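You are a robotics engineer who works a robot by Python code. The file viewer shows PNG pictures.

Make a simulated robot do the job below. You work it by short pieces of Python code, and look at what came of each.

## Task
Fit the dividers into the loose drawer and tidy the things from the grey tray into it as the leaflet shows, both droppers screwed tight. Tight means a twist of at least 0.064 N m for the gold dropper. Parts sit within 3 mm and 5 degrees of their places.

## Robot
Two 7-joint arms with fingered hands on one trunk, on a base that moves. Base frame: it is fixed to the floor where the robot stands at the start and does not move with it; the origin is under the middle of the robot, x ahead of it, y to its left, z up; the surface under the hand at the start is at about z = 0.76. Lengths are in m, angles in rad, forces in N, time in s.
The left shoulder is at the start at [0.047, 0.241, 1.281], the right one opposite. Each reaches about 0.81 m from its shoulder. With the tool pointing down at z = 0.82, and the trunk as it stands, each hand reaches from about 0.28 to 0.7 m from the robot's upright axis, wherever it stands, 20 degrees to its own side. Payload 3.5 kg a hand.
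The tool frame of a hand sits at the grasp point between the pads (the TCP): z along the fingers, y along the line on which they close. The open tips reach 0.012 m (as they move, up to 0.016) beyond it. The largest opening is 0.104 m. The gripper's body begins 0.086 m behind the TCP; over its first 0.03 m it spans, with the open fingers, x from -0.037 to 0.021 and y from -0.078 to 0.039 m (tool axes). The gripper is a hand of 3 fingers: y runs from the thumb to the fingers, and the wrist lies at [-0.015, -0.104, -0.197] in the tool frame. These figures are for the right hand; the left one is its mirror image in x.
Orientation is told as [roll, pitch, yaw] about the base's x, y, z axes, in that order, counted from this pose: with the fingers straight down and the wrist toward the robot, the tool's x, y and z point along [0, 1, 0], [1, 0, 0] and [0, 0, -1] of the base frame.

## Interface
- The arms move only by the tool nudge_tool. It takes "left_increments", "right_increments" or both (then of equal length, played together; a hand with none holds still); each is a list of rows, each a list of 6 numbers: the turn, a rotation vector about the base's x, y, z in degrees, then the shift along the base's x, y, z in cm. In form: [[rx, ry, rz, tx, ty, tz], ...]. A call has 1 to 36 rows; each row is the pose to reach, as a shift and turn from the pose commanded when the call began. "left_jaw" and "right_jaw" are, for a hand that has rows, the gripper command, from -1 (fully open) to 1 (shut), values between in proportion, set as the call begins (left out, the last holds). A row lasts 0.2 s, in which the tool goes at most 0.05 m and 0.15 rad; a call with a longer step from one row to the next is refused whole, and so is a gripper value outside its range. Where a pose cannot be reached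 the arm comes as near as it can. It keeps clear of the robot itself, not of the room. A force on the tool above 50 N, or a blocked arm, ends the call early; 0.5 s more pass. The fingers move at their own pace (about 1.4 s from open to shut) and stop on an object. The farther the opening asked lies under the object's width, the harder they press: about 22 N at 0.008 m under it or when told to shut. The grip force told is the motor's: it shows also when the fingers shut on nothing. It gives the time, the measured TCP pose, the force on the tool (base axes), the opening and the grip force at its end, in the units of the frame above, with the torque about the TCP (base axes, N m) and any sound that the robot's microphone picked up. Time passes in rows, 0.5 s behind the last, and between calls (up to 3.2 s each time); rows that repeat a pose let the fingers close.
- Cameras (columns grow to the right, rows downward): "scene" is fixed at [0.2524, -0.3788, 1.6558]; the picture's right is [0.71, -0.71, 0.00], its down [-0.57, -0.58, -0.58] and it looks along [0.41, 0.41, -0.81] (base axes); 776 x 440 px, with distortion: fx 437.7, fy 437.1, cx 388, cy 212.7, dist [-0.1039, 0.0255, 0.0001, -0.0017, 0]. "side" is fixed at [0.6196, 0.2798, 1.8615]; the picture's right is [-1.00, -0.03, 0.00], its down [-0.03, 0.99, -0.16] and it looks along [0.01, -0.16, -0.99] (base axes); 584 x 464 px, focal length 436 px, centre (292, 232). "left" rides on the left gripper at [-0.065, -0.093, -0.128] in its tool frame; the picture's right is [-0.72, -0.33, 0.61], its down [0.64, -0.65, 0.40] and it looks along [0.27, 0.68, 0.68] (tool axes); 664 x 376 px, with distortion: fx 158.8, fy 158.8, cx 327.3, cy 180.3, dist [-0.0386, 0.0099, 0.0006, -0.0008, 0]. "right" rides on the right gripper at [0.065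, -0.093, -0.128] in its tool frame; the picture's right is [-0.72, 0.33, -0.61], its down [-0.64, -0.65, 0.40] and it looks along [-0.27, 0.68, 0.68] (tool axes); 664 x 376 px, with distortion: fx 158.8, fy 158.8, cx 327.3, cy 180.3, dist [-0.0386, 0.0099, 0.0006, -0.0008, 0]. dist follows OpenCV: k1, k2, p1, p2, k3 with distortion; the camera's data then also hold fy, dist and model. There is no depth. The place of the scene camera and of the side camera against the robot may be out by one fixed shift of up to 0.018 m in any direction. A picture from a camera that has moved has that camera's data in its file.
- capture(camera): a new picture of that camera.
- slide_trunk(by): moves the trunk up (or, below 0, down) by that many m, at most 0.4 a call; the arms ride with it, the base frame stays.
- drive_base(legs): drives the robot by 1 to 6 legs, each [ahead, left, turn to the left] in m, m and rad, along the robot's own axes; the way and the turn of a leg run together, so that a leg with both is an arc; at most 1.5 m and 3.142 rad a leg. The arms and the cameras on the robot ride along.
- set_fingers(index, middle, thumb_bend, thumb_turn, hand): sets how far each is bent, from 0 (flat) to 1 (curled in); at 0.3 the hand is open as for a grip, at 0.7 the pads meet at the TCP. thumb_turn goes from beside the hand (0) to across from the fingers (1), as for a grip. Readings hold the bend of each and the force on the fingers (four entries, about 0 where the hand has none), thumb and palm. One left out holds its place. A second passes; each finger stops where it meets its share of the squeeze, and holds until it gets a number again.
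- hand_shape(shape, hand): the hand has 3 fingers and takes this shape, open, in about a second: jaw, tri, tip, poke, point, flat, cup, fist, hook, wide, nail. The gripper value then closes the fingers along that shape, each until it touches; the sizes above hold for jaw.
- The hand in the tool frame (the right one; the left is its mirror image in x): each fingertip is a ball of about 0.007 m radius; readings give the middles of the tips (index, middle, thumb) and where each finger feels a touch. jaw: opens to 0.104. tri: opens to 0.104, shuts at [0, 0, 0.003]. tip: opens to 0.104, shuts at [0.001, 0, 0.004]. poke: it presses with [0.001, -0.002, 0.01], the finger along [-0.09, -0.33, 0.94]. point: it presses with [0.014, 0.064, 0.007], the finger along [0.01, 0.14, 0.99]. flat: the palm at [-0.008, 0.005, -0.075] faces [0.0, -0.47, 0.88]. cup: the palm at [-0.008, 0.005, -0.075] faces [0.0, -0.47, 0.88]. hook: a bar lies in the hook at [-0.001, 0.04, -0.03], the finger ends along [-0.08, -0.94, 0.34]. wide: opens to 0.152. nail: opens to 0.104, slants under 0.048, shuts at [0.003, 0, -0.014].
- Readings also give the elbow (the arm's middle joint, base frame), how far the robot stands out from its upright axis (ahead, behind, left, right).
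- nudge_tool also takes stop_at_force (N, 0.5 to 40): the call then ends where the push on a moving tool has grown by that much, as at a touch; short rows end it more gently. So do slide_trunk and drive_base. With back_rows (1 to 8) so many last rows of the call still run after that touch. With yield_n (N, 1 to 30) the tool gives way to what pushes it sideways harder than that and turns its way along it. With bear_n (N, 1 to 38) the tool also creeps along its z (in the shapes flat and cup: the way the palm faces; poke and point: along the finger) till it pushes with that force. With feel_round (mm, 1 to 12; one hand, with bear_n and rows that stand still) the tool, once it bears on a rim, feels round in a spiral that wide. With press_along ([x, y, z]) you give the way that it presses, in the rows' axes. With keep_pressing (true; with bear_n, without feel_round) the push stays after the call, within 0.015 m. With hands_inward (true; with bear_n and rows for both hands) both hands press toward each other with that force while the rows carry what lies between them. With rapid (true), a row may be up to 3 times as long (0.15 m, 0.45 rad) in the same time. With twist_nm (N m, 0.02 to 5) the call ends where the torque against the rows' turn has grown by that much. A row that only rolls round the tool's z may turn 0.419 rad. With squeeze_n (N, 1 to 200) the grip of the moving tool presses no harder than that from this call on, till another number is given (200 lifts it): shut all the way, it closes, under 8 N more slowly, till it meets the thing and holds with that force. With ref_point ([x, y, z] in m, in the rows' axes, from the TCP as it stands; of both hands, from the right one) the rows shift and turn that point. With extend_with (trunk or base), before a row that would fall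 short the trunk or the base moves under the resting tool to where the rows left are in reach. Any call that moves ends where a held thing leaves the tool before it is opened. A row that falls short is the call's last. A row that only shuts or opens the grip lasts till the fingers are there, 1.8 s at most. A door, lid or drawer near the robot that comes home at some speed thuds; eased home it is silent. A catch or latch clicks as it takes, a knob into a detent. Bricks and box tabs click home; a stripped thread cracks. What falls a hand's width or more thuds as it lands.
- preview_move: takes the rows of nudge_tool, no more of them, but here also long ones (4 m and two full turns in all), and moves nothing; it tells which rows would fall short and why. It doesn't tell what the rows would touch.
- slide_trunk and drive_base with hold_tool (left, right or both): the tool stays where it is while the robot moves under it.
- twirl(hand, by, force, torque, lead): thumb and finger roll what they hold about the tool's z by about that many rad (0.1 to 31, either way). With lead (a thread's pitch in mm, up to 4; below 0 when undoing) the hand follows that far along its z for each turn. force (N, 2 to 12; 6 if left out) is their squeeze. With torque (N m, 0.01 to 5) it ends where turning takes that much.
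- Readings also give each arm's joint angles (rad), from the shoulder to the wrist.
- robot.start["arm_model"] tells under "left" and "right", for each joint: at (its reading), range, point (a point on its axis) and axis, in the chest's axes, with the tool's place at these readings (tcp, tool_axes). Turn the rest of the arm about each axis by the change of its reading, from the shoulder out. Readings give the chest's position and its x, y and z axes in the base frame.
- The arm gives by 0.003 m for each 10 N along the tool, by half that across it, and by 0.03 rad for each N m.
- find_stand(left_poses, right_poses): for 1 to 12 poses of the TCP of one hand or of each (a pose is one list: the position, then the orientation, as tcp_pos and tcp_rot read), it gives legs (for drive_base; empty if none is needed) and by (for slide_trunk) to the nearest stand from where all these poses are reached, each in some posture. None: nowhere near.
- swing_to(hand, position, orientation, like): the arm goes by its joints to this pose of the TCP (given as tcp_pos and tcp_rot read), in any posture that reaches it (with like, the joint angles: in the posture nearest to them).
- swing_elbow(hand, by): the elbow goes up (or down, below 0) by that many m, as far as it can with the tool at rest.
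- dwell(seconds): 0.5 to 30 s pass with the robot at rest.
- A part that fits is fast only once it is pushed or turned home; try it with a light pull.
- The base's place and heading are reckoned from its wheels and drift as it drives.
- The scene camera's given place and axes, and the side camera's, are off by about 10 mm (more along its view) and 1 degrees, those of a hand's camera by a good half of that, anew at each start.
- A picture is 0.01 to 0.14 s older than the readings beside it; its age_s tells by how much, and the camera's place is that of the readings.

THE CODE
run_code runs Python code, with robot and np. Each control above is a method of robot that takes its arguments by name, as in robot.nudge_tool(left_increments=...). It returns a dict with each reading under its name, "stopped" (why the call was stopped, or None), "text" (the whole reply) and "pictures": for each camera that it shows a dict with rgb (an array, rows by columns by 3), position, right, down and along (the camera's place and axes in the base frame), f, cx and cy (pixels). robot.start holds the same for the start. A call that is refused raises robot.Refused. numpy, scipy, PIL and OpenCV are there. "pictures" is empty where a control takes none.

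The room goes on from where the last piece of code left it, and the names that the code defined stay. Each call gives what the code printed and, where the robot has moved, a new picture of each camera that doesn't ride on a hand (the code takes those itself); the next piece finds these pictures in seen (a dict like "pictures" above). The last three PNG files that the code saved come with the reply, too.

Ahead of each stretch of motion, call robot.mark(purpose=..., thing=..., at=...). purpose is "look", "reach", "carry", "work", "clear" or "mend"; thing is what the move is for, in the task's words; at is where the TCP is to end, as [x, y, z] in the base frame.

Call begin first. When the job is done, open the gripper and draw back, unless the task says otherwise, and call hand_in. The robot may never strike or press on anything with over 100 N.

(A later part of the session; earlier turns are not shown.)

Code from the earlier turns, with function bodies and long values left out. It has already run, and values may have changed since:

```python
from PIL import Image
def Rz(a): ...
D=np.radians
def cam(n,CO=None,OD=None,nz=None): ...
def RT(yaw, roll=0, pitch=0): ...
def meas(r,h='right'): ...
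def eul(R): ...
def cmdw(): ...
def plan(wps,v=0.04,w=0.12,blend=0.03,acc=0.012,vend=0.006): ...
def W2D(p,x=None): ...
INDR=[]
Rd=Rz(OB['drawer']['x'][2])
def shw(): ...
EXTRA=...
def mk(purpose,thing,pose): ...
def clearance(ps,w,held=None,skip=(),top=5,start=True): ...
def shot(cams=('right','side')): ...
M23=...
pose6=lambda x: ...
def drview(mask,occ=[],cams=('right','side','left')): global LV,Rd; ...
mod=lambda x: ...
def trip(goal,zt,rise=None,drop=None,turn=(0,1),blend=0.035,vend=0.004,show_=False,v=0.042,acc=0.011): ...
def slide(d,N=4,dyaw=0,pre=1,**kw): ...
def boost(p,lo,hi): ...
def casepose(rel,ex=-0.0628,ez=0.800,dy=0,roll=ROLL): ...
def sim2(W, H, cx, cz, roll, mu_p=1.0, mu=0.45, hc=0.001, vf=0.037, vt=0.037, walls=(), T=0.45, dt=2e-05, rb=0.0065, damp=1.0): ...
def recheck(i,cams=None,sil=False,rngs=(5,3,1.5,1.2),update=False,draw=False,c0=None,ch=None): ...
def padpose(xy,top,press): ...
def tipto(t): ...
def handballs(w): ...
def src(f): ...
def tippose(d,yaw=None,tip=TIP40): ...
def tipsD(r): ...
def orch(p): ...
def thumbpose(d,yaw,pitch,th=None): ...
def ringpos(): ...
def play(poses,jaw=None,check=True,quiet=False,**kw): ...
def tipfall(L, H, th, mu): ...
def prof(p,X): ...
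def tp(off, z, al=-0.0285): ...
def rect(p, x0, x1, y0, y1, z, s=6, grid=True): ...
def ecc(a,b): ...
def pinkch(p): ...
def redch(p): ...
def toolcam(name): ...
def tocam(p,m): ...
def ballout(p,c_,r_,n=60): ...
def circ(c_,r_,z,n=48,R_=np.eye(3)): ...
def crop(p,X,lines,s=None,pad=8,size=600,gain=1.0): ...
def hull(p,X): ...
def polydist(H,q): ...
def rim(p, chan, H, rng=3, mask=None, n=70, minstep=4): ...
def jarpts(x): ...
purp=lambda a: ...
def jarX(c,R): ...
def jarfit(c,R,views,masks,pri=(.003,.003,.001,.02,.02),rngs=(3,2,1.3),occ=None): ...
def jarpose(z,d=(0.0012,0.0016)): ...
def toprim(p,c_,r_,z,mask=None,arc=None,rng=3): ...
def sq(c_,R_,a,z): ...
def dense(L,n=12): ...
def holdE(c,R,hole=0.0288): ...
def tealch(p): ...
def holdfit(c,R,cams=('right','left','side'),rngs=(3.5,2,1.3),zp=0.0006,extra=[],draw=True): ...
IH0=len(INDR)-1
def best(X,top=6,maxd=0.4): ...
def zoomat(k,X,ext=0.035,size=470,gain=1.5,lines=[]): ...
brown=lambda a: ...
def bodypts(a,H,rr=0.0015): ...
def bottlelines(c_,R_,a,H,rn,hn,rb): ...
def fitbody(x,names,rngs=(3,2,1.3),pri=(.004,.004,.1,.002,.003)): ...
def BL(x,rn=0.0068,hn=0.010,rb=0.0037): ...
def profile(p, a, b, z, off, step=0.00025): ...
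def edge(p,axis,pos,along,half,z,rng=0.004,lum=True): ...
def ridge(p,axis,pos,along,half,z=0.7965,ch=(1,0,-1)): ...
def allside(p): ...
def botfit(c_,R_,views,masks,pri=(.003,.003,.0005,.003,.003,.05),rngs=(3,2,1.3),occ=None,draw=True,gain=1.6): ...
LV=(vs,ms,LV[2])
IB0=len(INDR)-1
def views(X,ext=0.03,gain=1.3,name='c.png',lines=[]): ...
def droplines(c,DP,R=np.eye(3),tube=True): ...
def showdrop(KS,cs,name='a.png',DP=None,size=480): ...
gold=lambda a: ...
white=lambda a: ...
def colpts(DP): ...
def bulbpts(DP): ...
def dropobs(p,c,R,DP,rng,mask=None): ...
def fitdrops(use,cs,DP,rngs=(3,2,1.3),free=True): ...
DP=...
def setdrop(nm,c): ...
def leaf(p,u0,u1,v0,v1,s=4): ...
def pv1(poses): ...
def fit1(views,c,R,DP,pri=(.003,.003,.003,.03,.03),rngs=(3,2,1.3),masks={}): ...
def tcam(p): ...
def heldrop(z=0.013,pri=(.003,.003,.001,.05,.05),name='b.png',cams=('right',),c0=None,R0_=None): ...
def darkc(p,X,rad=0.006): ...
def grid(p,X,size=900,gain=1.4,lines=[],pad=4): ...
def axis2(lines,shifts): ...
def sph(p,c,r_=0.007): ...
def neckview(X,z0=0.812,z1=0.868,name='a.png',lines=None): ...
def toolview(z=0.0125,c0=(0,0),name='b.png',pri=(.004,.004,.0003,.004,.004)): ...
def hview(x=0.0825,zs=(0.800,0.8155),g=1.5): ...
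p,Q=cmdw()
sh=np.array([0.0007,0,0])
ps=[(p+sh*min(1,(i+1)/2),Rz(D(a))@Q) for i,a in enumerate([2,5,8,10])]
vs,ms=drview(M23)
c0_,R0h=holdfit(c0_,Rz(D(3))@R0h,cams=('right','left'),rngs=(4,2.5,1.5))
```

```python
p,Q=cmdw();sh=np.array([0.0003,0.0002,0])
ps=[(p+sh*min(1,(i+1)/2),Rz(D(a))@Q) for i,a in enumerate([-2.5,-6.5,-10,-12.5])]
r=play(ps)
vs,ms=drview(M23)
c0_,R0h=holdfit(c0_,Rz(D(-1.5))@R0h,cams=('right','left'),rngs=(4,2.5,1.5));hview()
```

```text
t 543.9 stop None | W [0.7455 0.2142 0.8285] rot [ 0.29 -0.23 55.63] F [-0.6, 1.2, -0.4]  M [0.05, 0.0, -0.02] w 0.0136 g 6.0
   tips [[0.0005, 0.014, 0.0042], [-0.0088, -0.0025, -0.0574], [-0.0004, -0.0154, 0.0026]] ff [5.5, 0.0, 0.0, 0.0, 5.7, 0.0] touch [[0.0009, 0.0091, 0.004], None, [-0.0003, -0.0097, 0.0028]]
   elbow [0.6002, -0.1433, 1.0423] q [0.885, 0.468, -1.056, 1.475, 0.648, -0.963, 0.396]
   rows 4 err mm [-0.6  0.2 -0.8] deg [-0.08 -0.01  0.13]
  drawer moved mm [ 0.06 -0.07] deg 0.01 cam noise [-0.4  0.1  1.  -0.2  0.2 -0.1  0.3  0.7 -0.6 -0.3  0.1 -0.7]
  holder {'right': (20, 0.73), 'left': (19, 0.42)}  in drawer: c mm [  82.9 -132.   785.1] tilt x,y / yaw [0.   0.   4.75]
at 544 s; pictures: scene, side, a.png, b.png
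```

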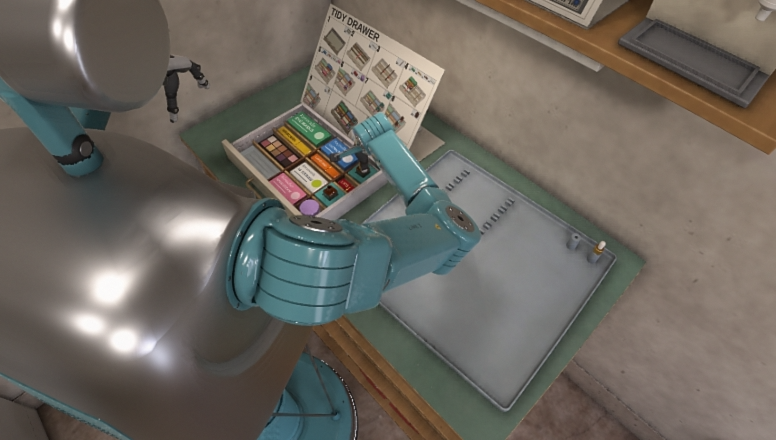

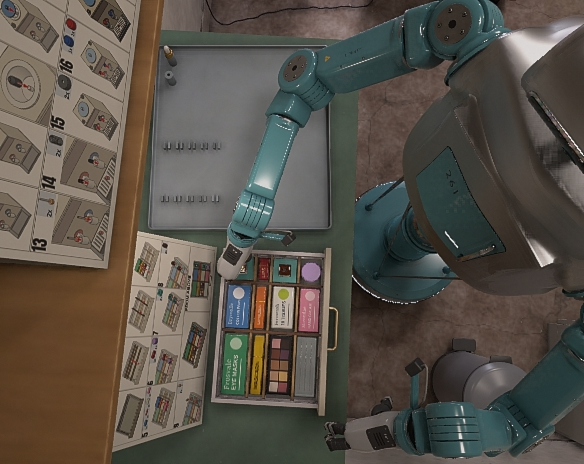

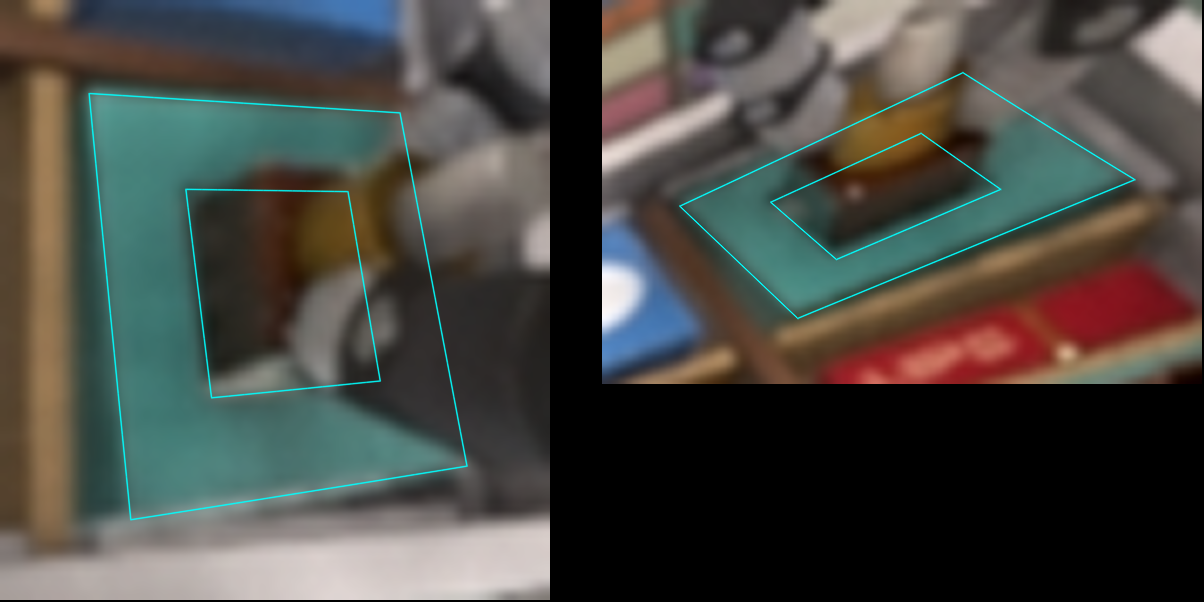

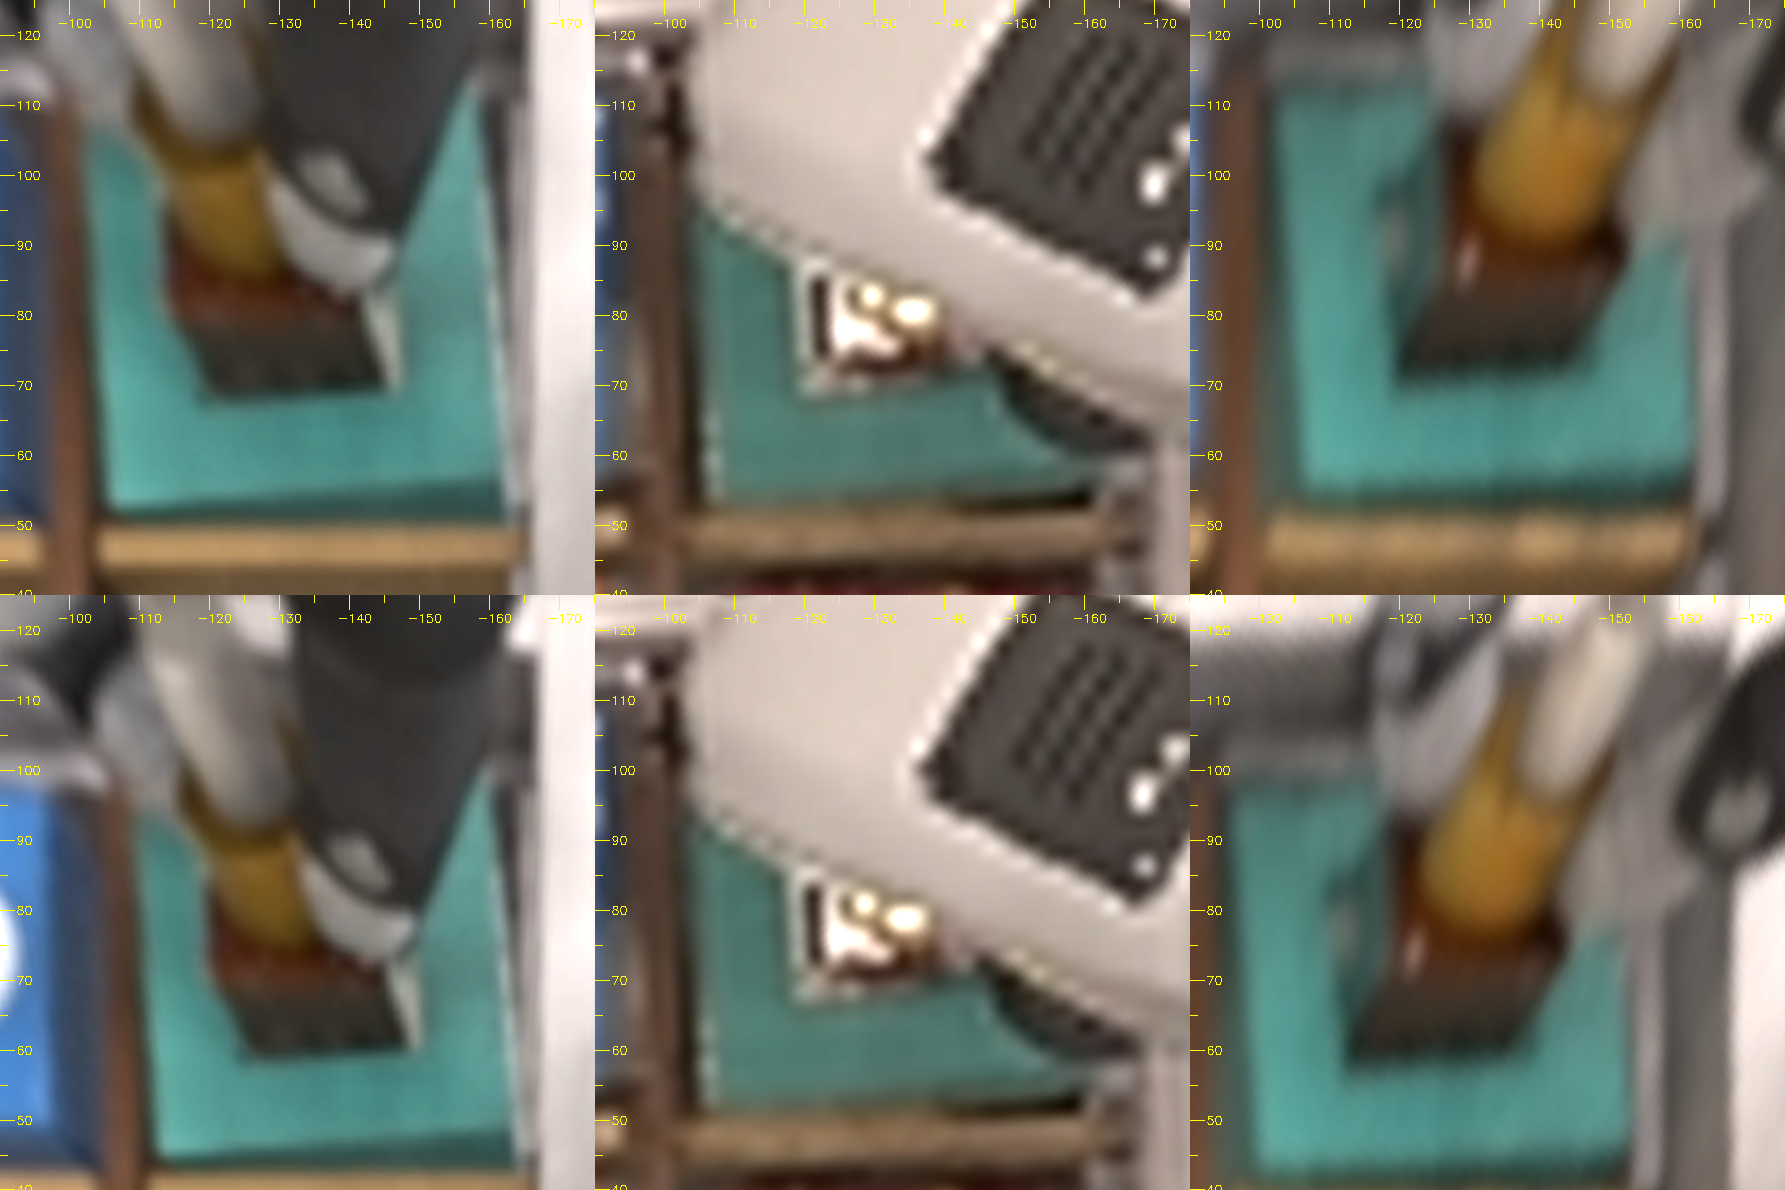

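```python
p,Q=cmdw()
ps=[(p,Rz(D(a))@Q) for i,a in enumerate([-2,-4.3,-6])]
r=play(ps)
vs,ms=drview(M23)
c0_,R0h=holdfit(c0_,Rz(D(-2))@R0h,cams=('right','left'),rngs=(4,2.5,1.5));hview()
```

```text
t 544.8 stop None | W [0.7452 0.2144 0.8287] rot [ 0.46 -0.23 49.67] F [0.5, 0.3, -0.6]  M [-0.04, -0.03, 0.0] w 0.0136 g 6.3
   tips [[0.0005, 0.014, 0.0042], [-0.0088, -0.0025, -0.0574], [-0.0004, -0.0154, 0.0026]] ff [5.5, 0.0, 0.0, 0.1, 5.7, 0.1] touch [[0.0009, 0.0093, 0.0044], None, [-0.0005, -0.0102, 0.0034]]
   elbow [0.5983, -0.1421, 1.038] q [0.878, 0.457, -1.061, 1.497, 0.555, -1.009, 0.543]
   rows 3 err mm [-0.9  0.4 -0.6] deg [0.03 0.12 0.17]
  drawer moved mm [ 0.03 -0.03] deg 0.01 cam noise [-0.3  1.1  1.5 -0.9  0.4 -0.9  0.4  0.7 -0.6 -0.2  0.1 -0.7]
  holder {'right': (20, 0.39), 'left': (20, 0.51)}  in drawer: c mm [  83.  -131.5  785.6] tilt x,y / yaw [0.  0.  0.7]
at 545 s; pictures: scene, side, a.png, b.png
```

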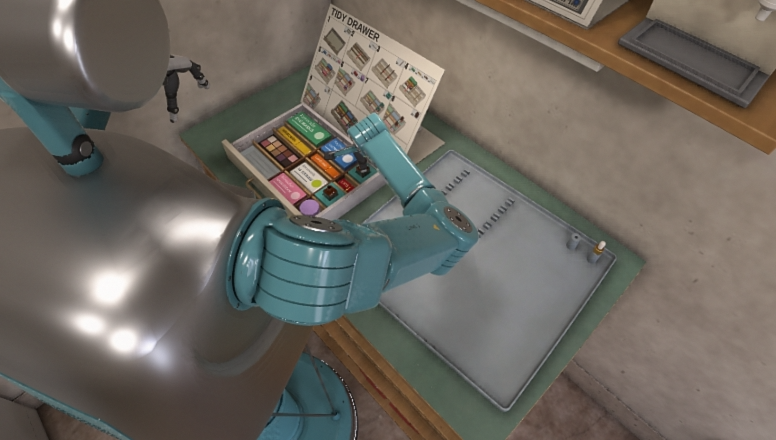

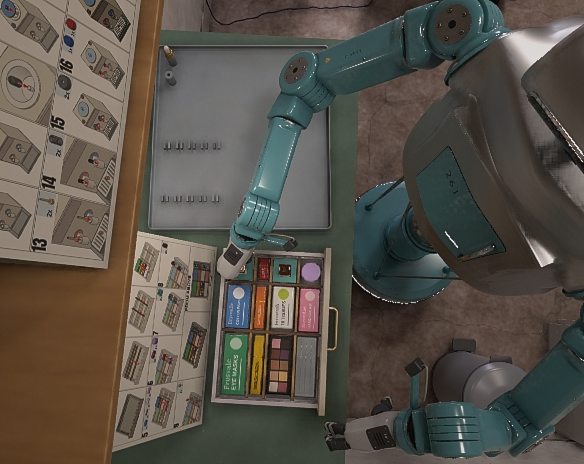

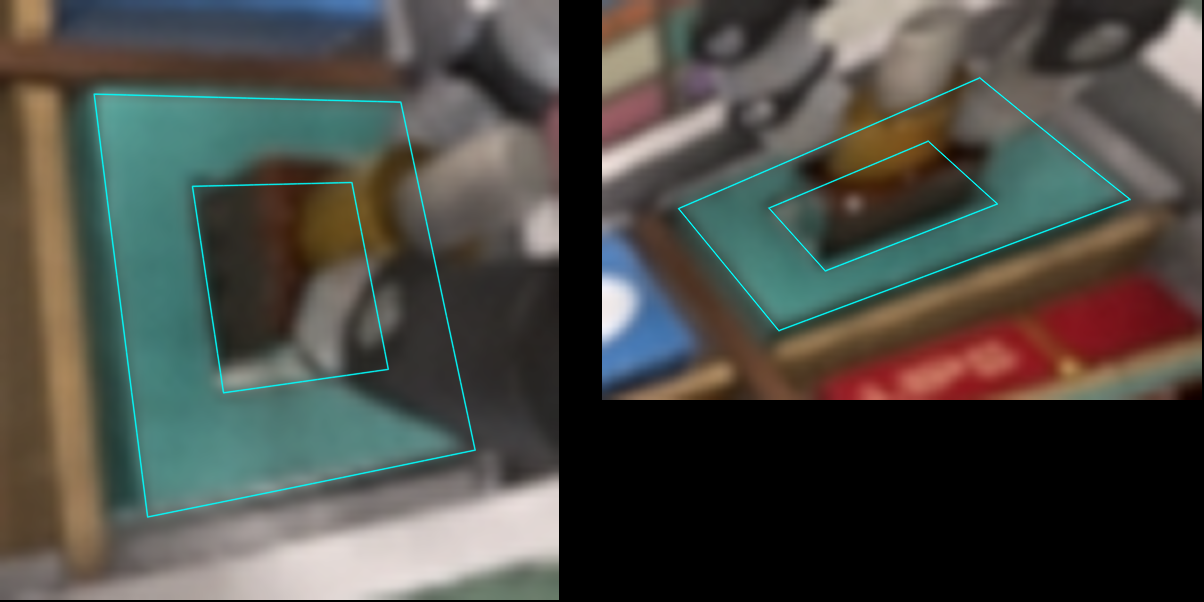

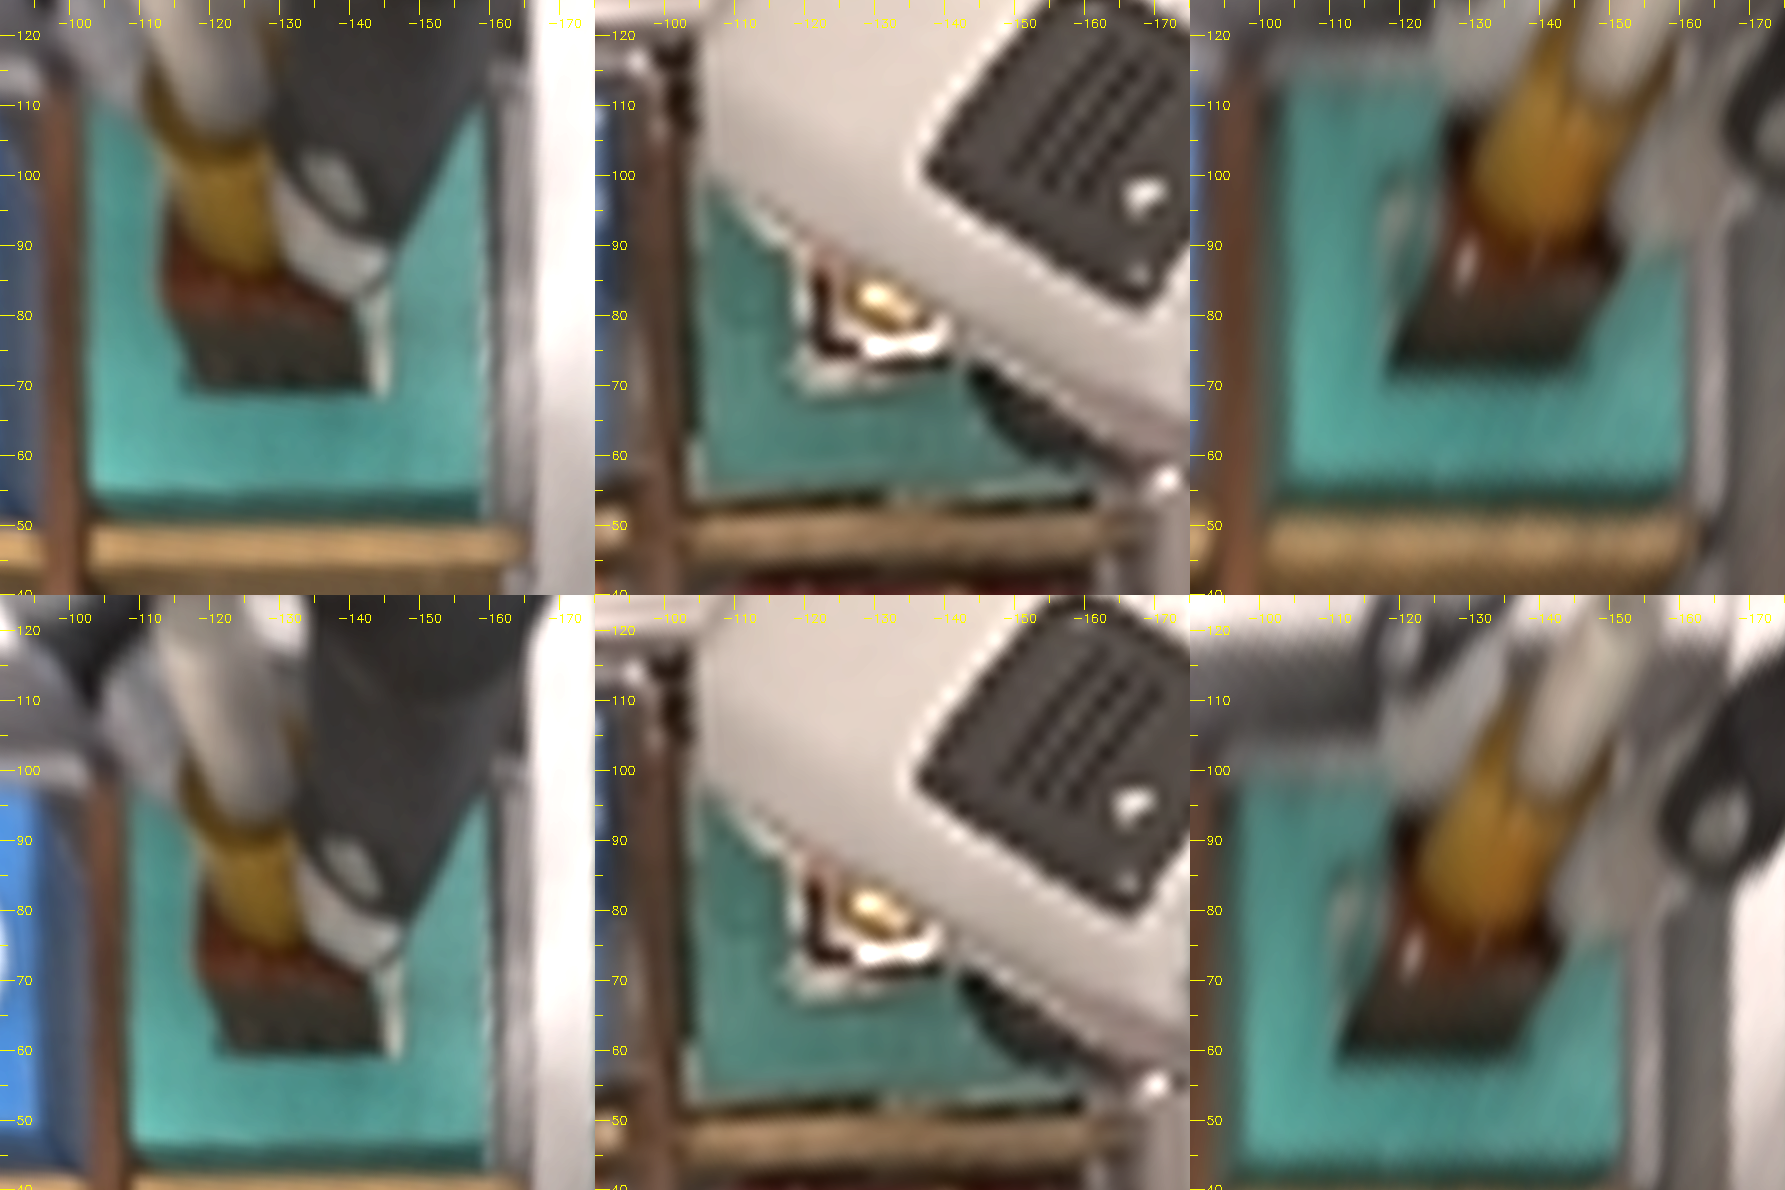

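```python
p,Q=cmdw()
ps=[(p,Rz(D(a))@Q) for i,a in enumerate([2.2,4.3,5.5])]
r=play(ps)
vs,ms=drview(M23)
c0_,R0h=holdfit(c0_,R0h,cams=('right','left'),rngs=(4,2.5,1.5));hview()
```

```text
t 545.6 stop None | W [0.7452 0.2145 0.8285] rot [ 0.34 -0.23 54.88] F [0.0, 0.9, 0.0]  M [0.03, 0.01, 0.02] w 0.0136 g 6.0
   tips [[0.0005, 0.014, 0.0042], [-0.0088, -0.0025, -0.0574], [-0.0004, -0.0154, 0.0026]] ff [5.6, 0.0, 0.0, 0.0, 5.8, 0.1] touch [[0.0011, 0.0096, 0.0038], None, [-0.0001, -0.0099, 0.0024]]
   elbow [0.6031, -0.1412, 1.0412] q [0.895, 0.471, -1.075, 1.478, 0.642, -0.96, 0.424]
   rows 3 err mm [-0.9  0.5 -0.8] deg [-0.05  0.03 -0.12]
  drawer moved mm [-0.08  0.02] deg 0.01 cam noise [-0.2 -0.7 -0.2  0.5  0.2  0.4  0.3  0.8 -0.5 -0.3  0.1 -0.7]
  holder {'right': (20, 0.36), 'left': (19, 0.29)}  in drawer: c mm [  82.9 -132.   785.2] tilt x,y / yaw [0.   0.   0.95]
at 546 s; pictures: scene, side, a.png, b.png
```

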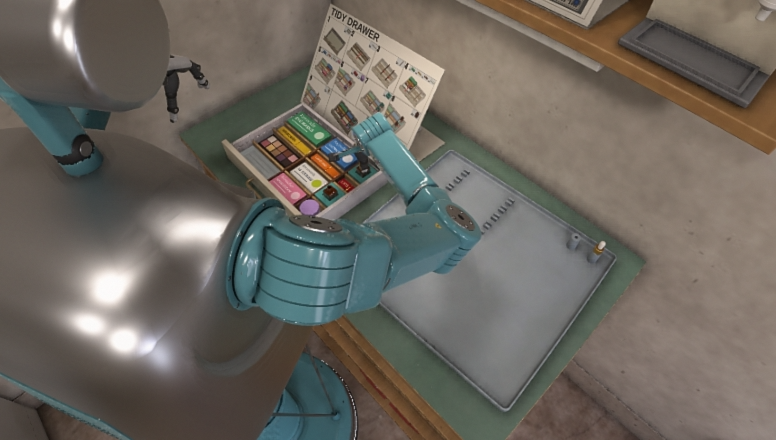

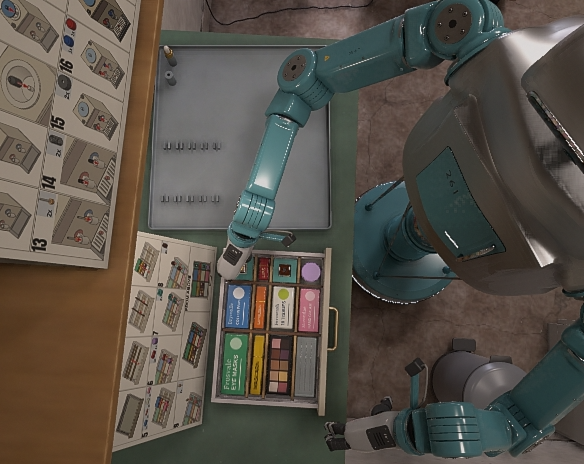

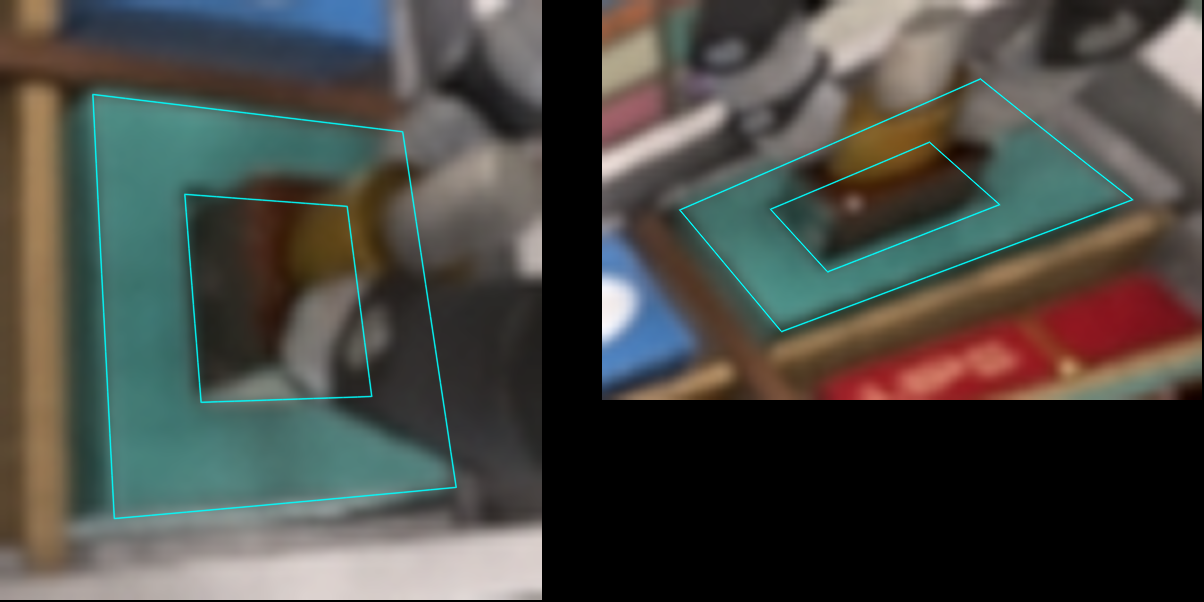

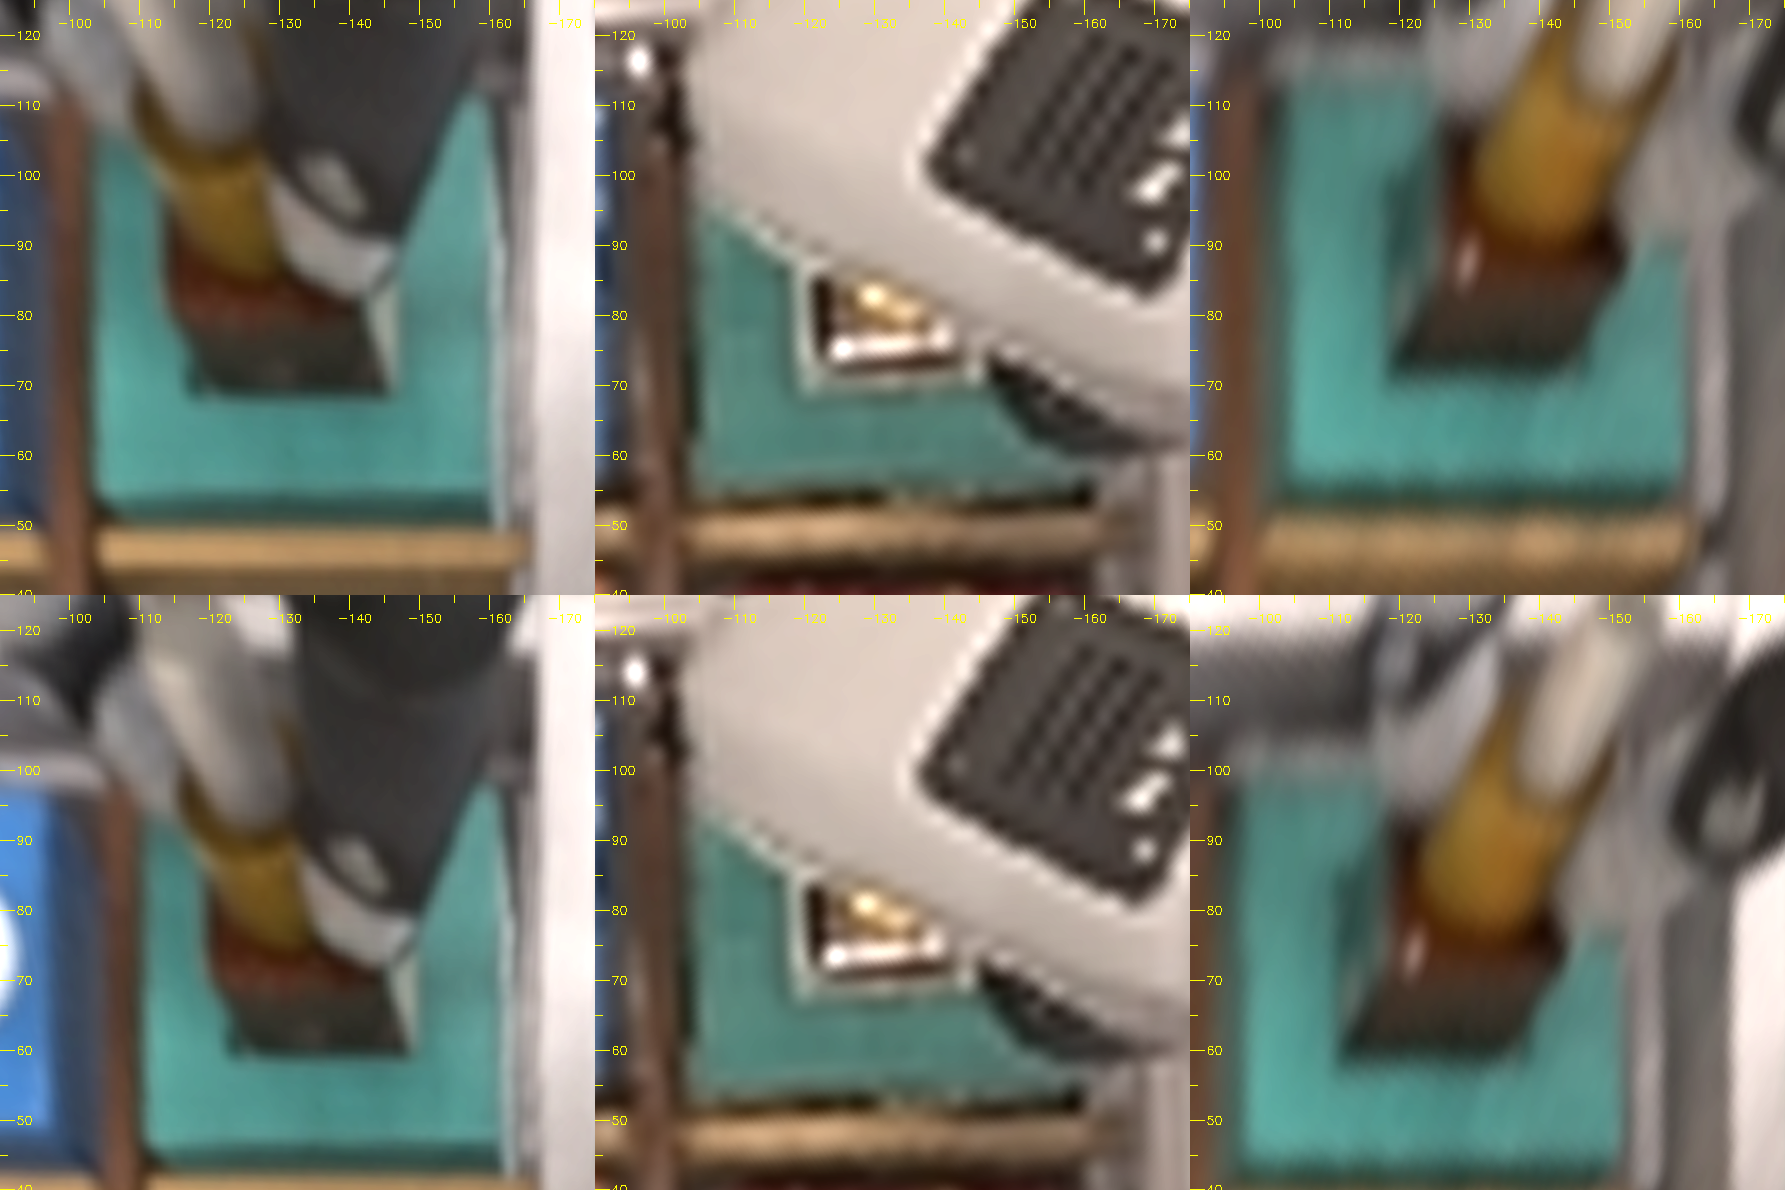

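```python
p,Q=cmdw();goal=(p+[0,0,0.044],Q);mk('clear','gold dropper',goal)
r=play([(p,Q)]*2+plan([goal],v=0.025,acc=0.008,vend=0.014),jaw=0.036)
vs,ms=drview(M23)
c0_,R0h=holdfit(c0_,R0h,cams=('right','left'),rngs=(3,2,1.5));hview()
INDR[IH0]=(W2D(c0_),Rd.T@R0h,INDR[IH0][2]);INDR[IB0]=(np.r_[W2D(c0_)[:2],0.7951],Rz(D(1.5)),INDR[IB0][2])
EXTRA['neck0']=(np.r_[c0_[:2],0.834],np.eye(3),np.array([0.019,0.019,0.038]))
L=droplines(np.r_[c0_[:2],0.8175],DP,np.eye(3),tube=False)
Image.fromarray(np.hstack([crop(vs[k],np.vstack(L),L,size=800,pad=14,gain=1.5) for k in('right','left')])).save('c.png')
```

```text
t 548.2 stop None | W [0.746  0.2133 0.8729] rot [ 0.23 -0.29 54.71] F [0.7, -0.9, 0.3]  M [0.0, 0.02, 0.02] w 0.0344 g 0.0
   tips [[-0.0003, 0.0254, 0.0041], [-0.0083, -0.0035, -0.0468], [-0.0004, -0.026, 0.0033]] ff [0.1, 0.0, 0.0, 0.0, 0.0, 0.0] touch [None, None, None]
   elbow [0.614, -0.1475, 1.0593] q [0.944, 0.499, -1.042, 1.58, 0.682, -1.073, 0.443]
   rows 6 err mm [-0.1 -0.7 -0.4] deg [-0.07 -0.09 -0.29]
  drawer moved mm [ 0.05 -0.09] deg -0.04 cam noise [ 0.1  2.5  1.8 -0.6  1.   0.4  0.2  0.9 -0.8 -0.3  0.1 -0.6]
  holder {'right': (25, 0.23), 'left': (28, 0.27)}  in drawer: c mm [  83.3 -132.1  785.1] tilt x,y / yaw [0.   0.   0.42]
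at 548 s; pictures: scene, side, a.png, b.png, c.png
```

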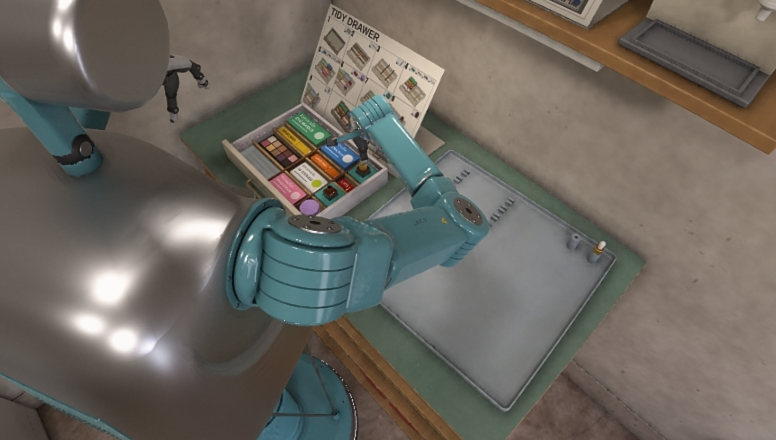

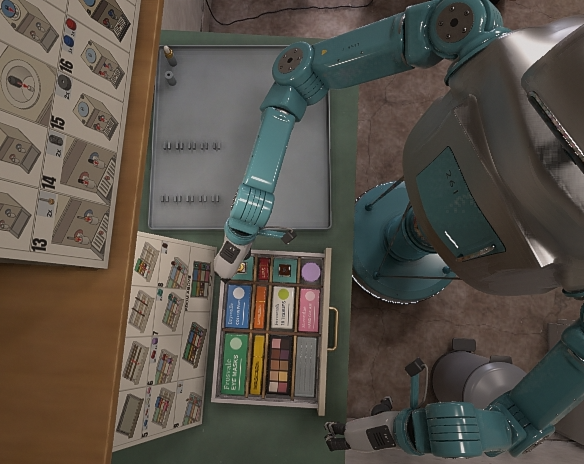

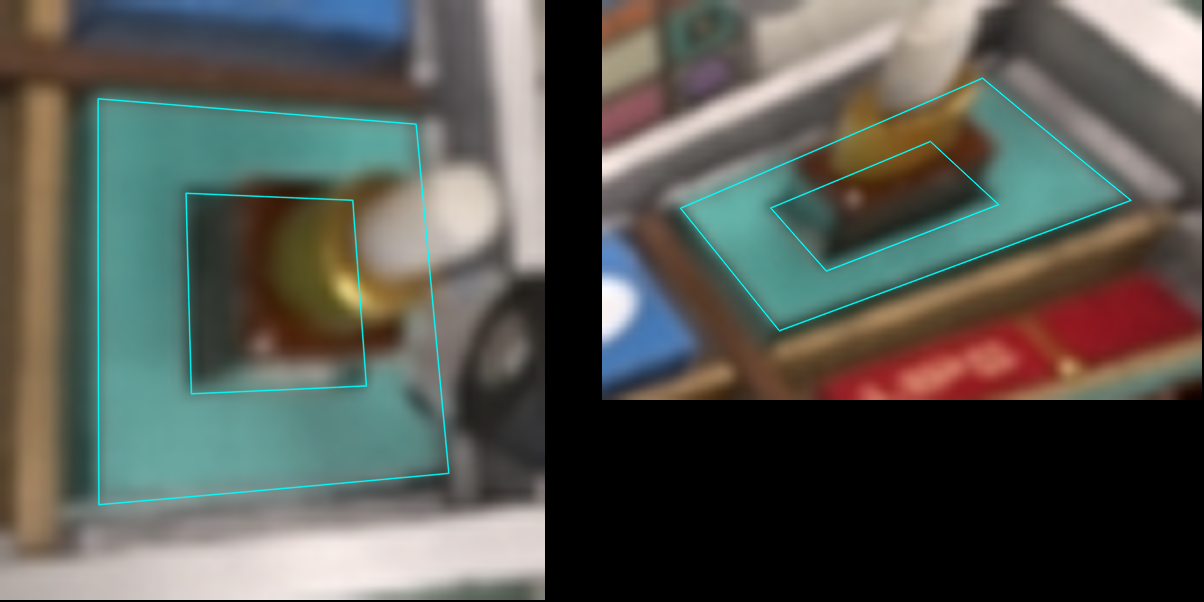

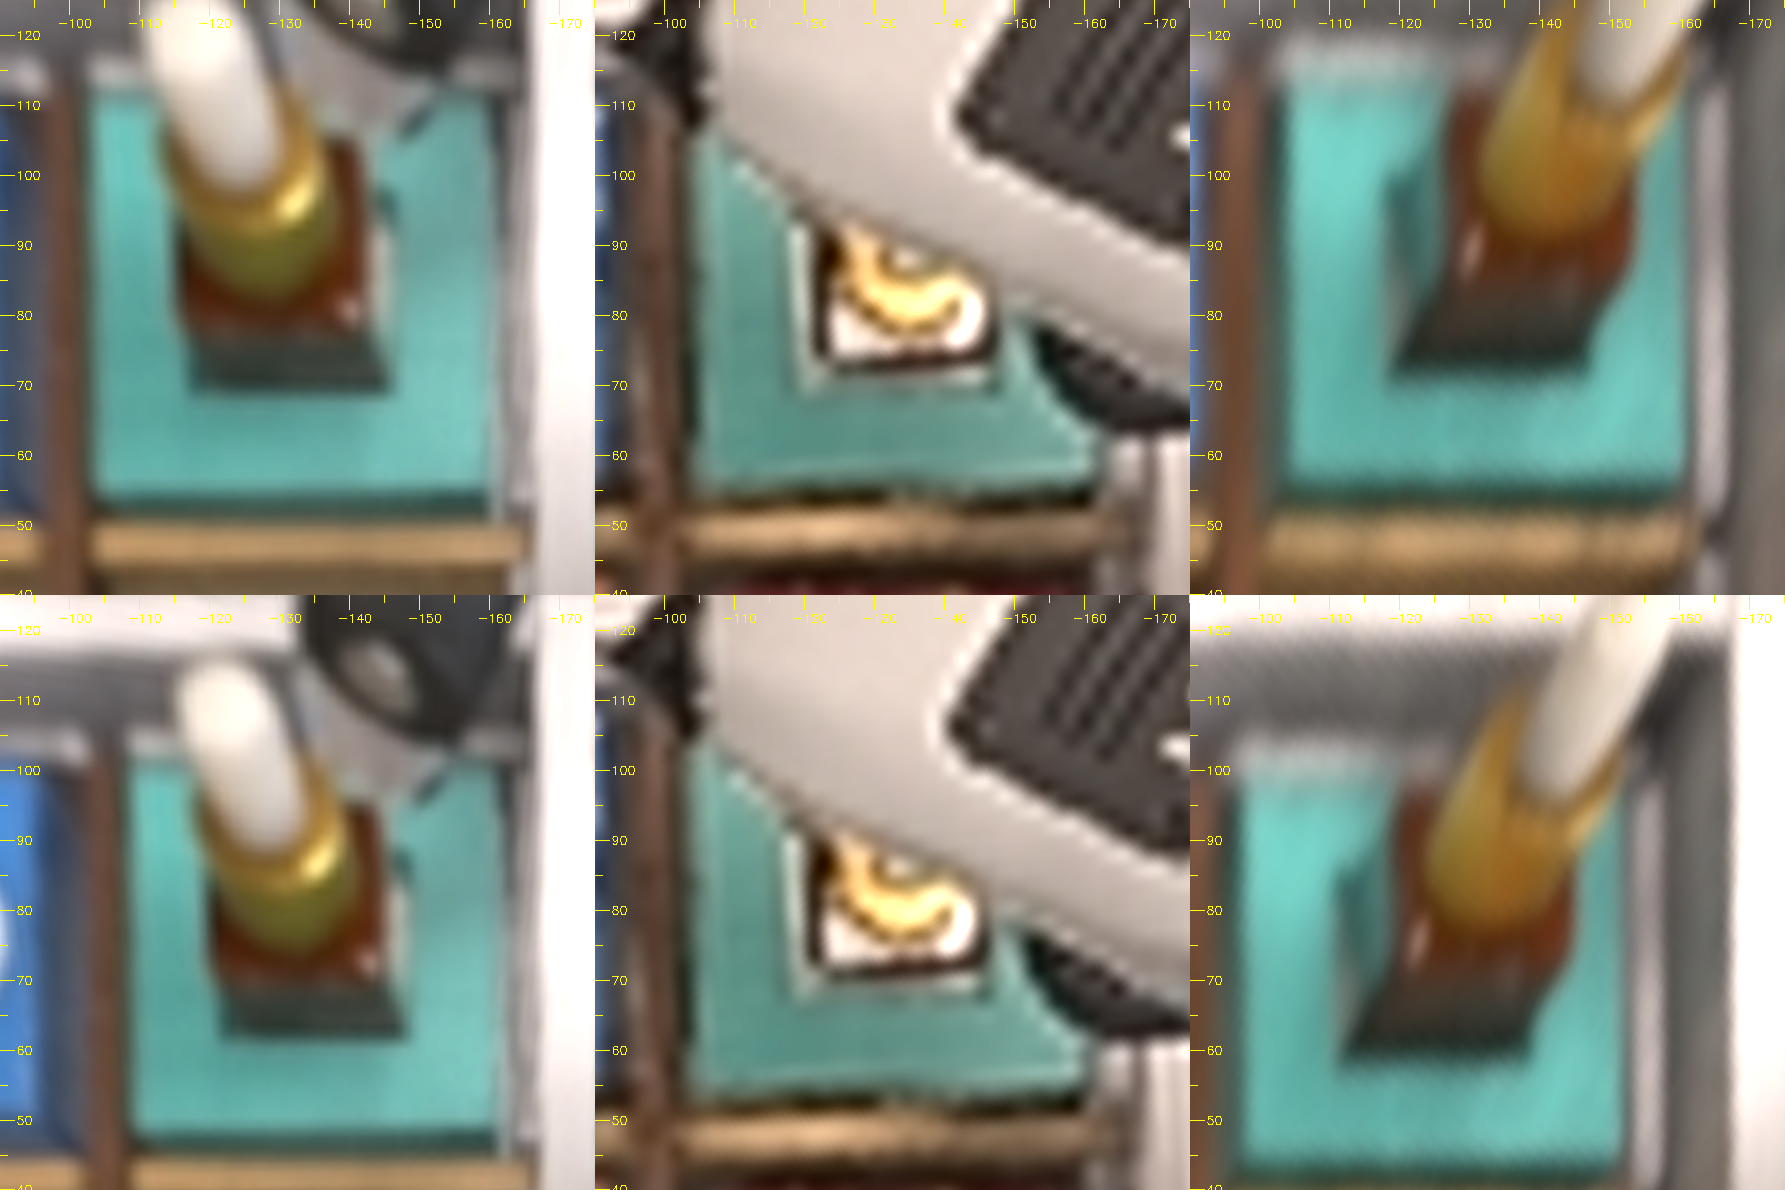

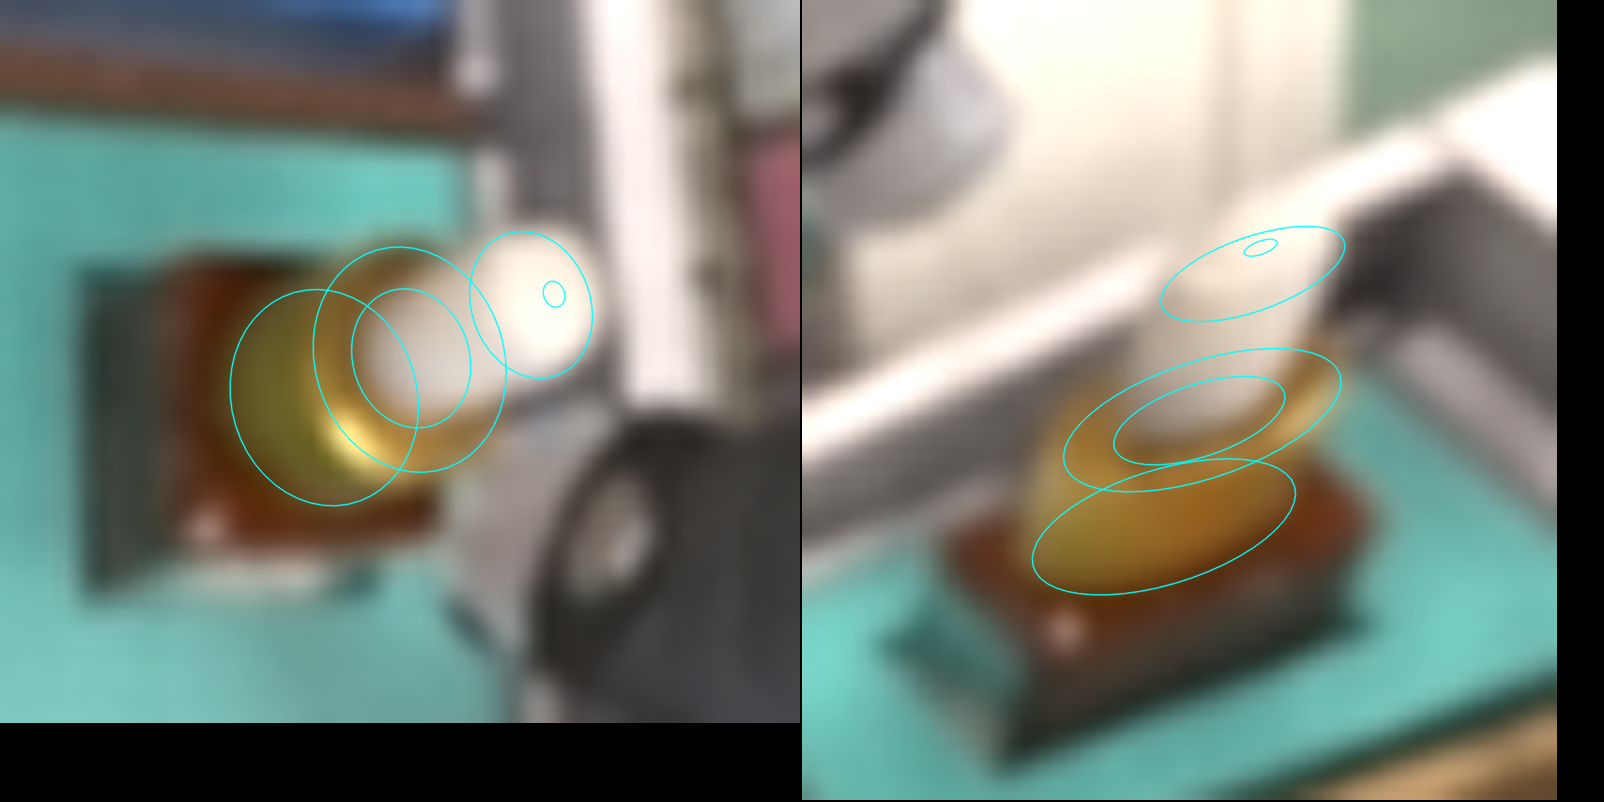

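```python
gd=(np.array([0.9567,-0.3322,0.8185]),RT(-10));pre=(gd[0]+[0,0,0.022],gd[1])
ps=trip(pre,0.89,rise=0.873,drop=0.872,vend=0.004,turn=(0,0.9))
clearance(ps,0.036,top=5);mk('reach','gold dropper',gd)
r=play(ps)
n=shot(('right','side','left'));LV=({'right':cam(n+'r')},{},n);pm,Qm=meas(r);nD2=n
ct=toolview(pm[2]-0.805,pri=(.004,.004,.0006,.003,.003))
```

```text
dmin 0.262 rows 19 xmax 0.957 every row is in reach
  clearance [('hand/neck0', 11.2, 2), ('hand/d2b', 11.5, 18), ('hand/d2', 14.4, 19), ('hand/wall3', 45.3, 1), ('hand/in17', 45.9, 1), ('hand/leaflet', 51.4, 4)]
t 552.4 stop None | W [ 0.9568 -0.3335  0.8389] rot [-0.17 -0.23 -9.81] F [-0.2, 0.0, -0.1]  M [-0.01, -0.06, 0.0] w 0.0344 g 0.0
   tips [[-0.0003, 0.0254, 0.0041], [-0.0083, -0.0035, -0.0468], [-0.0004, -0.026, 0.0033]] ff [0.0, 0.0, 0.0, 0.0, 0.0, 0.0] touch [None, None, None]
   elbow [0.5803, -0.3144, 1.116] q [0.74, 1.072, -0.677, 0.796, 1.058, -0.684, 0.339]
   rows 19 err mm [ 0.1 -1.3 -1.6] deg [-0.21 -0.2   0.19]
  dropper [ 2.1 -0.3 33.8] axis [-0.001 -0.001 -1.   ] {'rc': (31, 0.22), 'rb': (19, 0.08)}
at 552 s; pictures: scene, side, b.png
```

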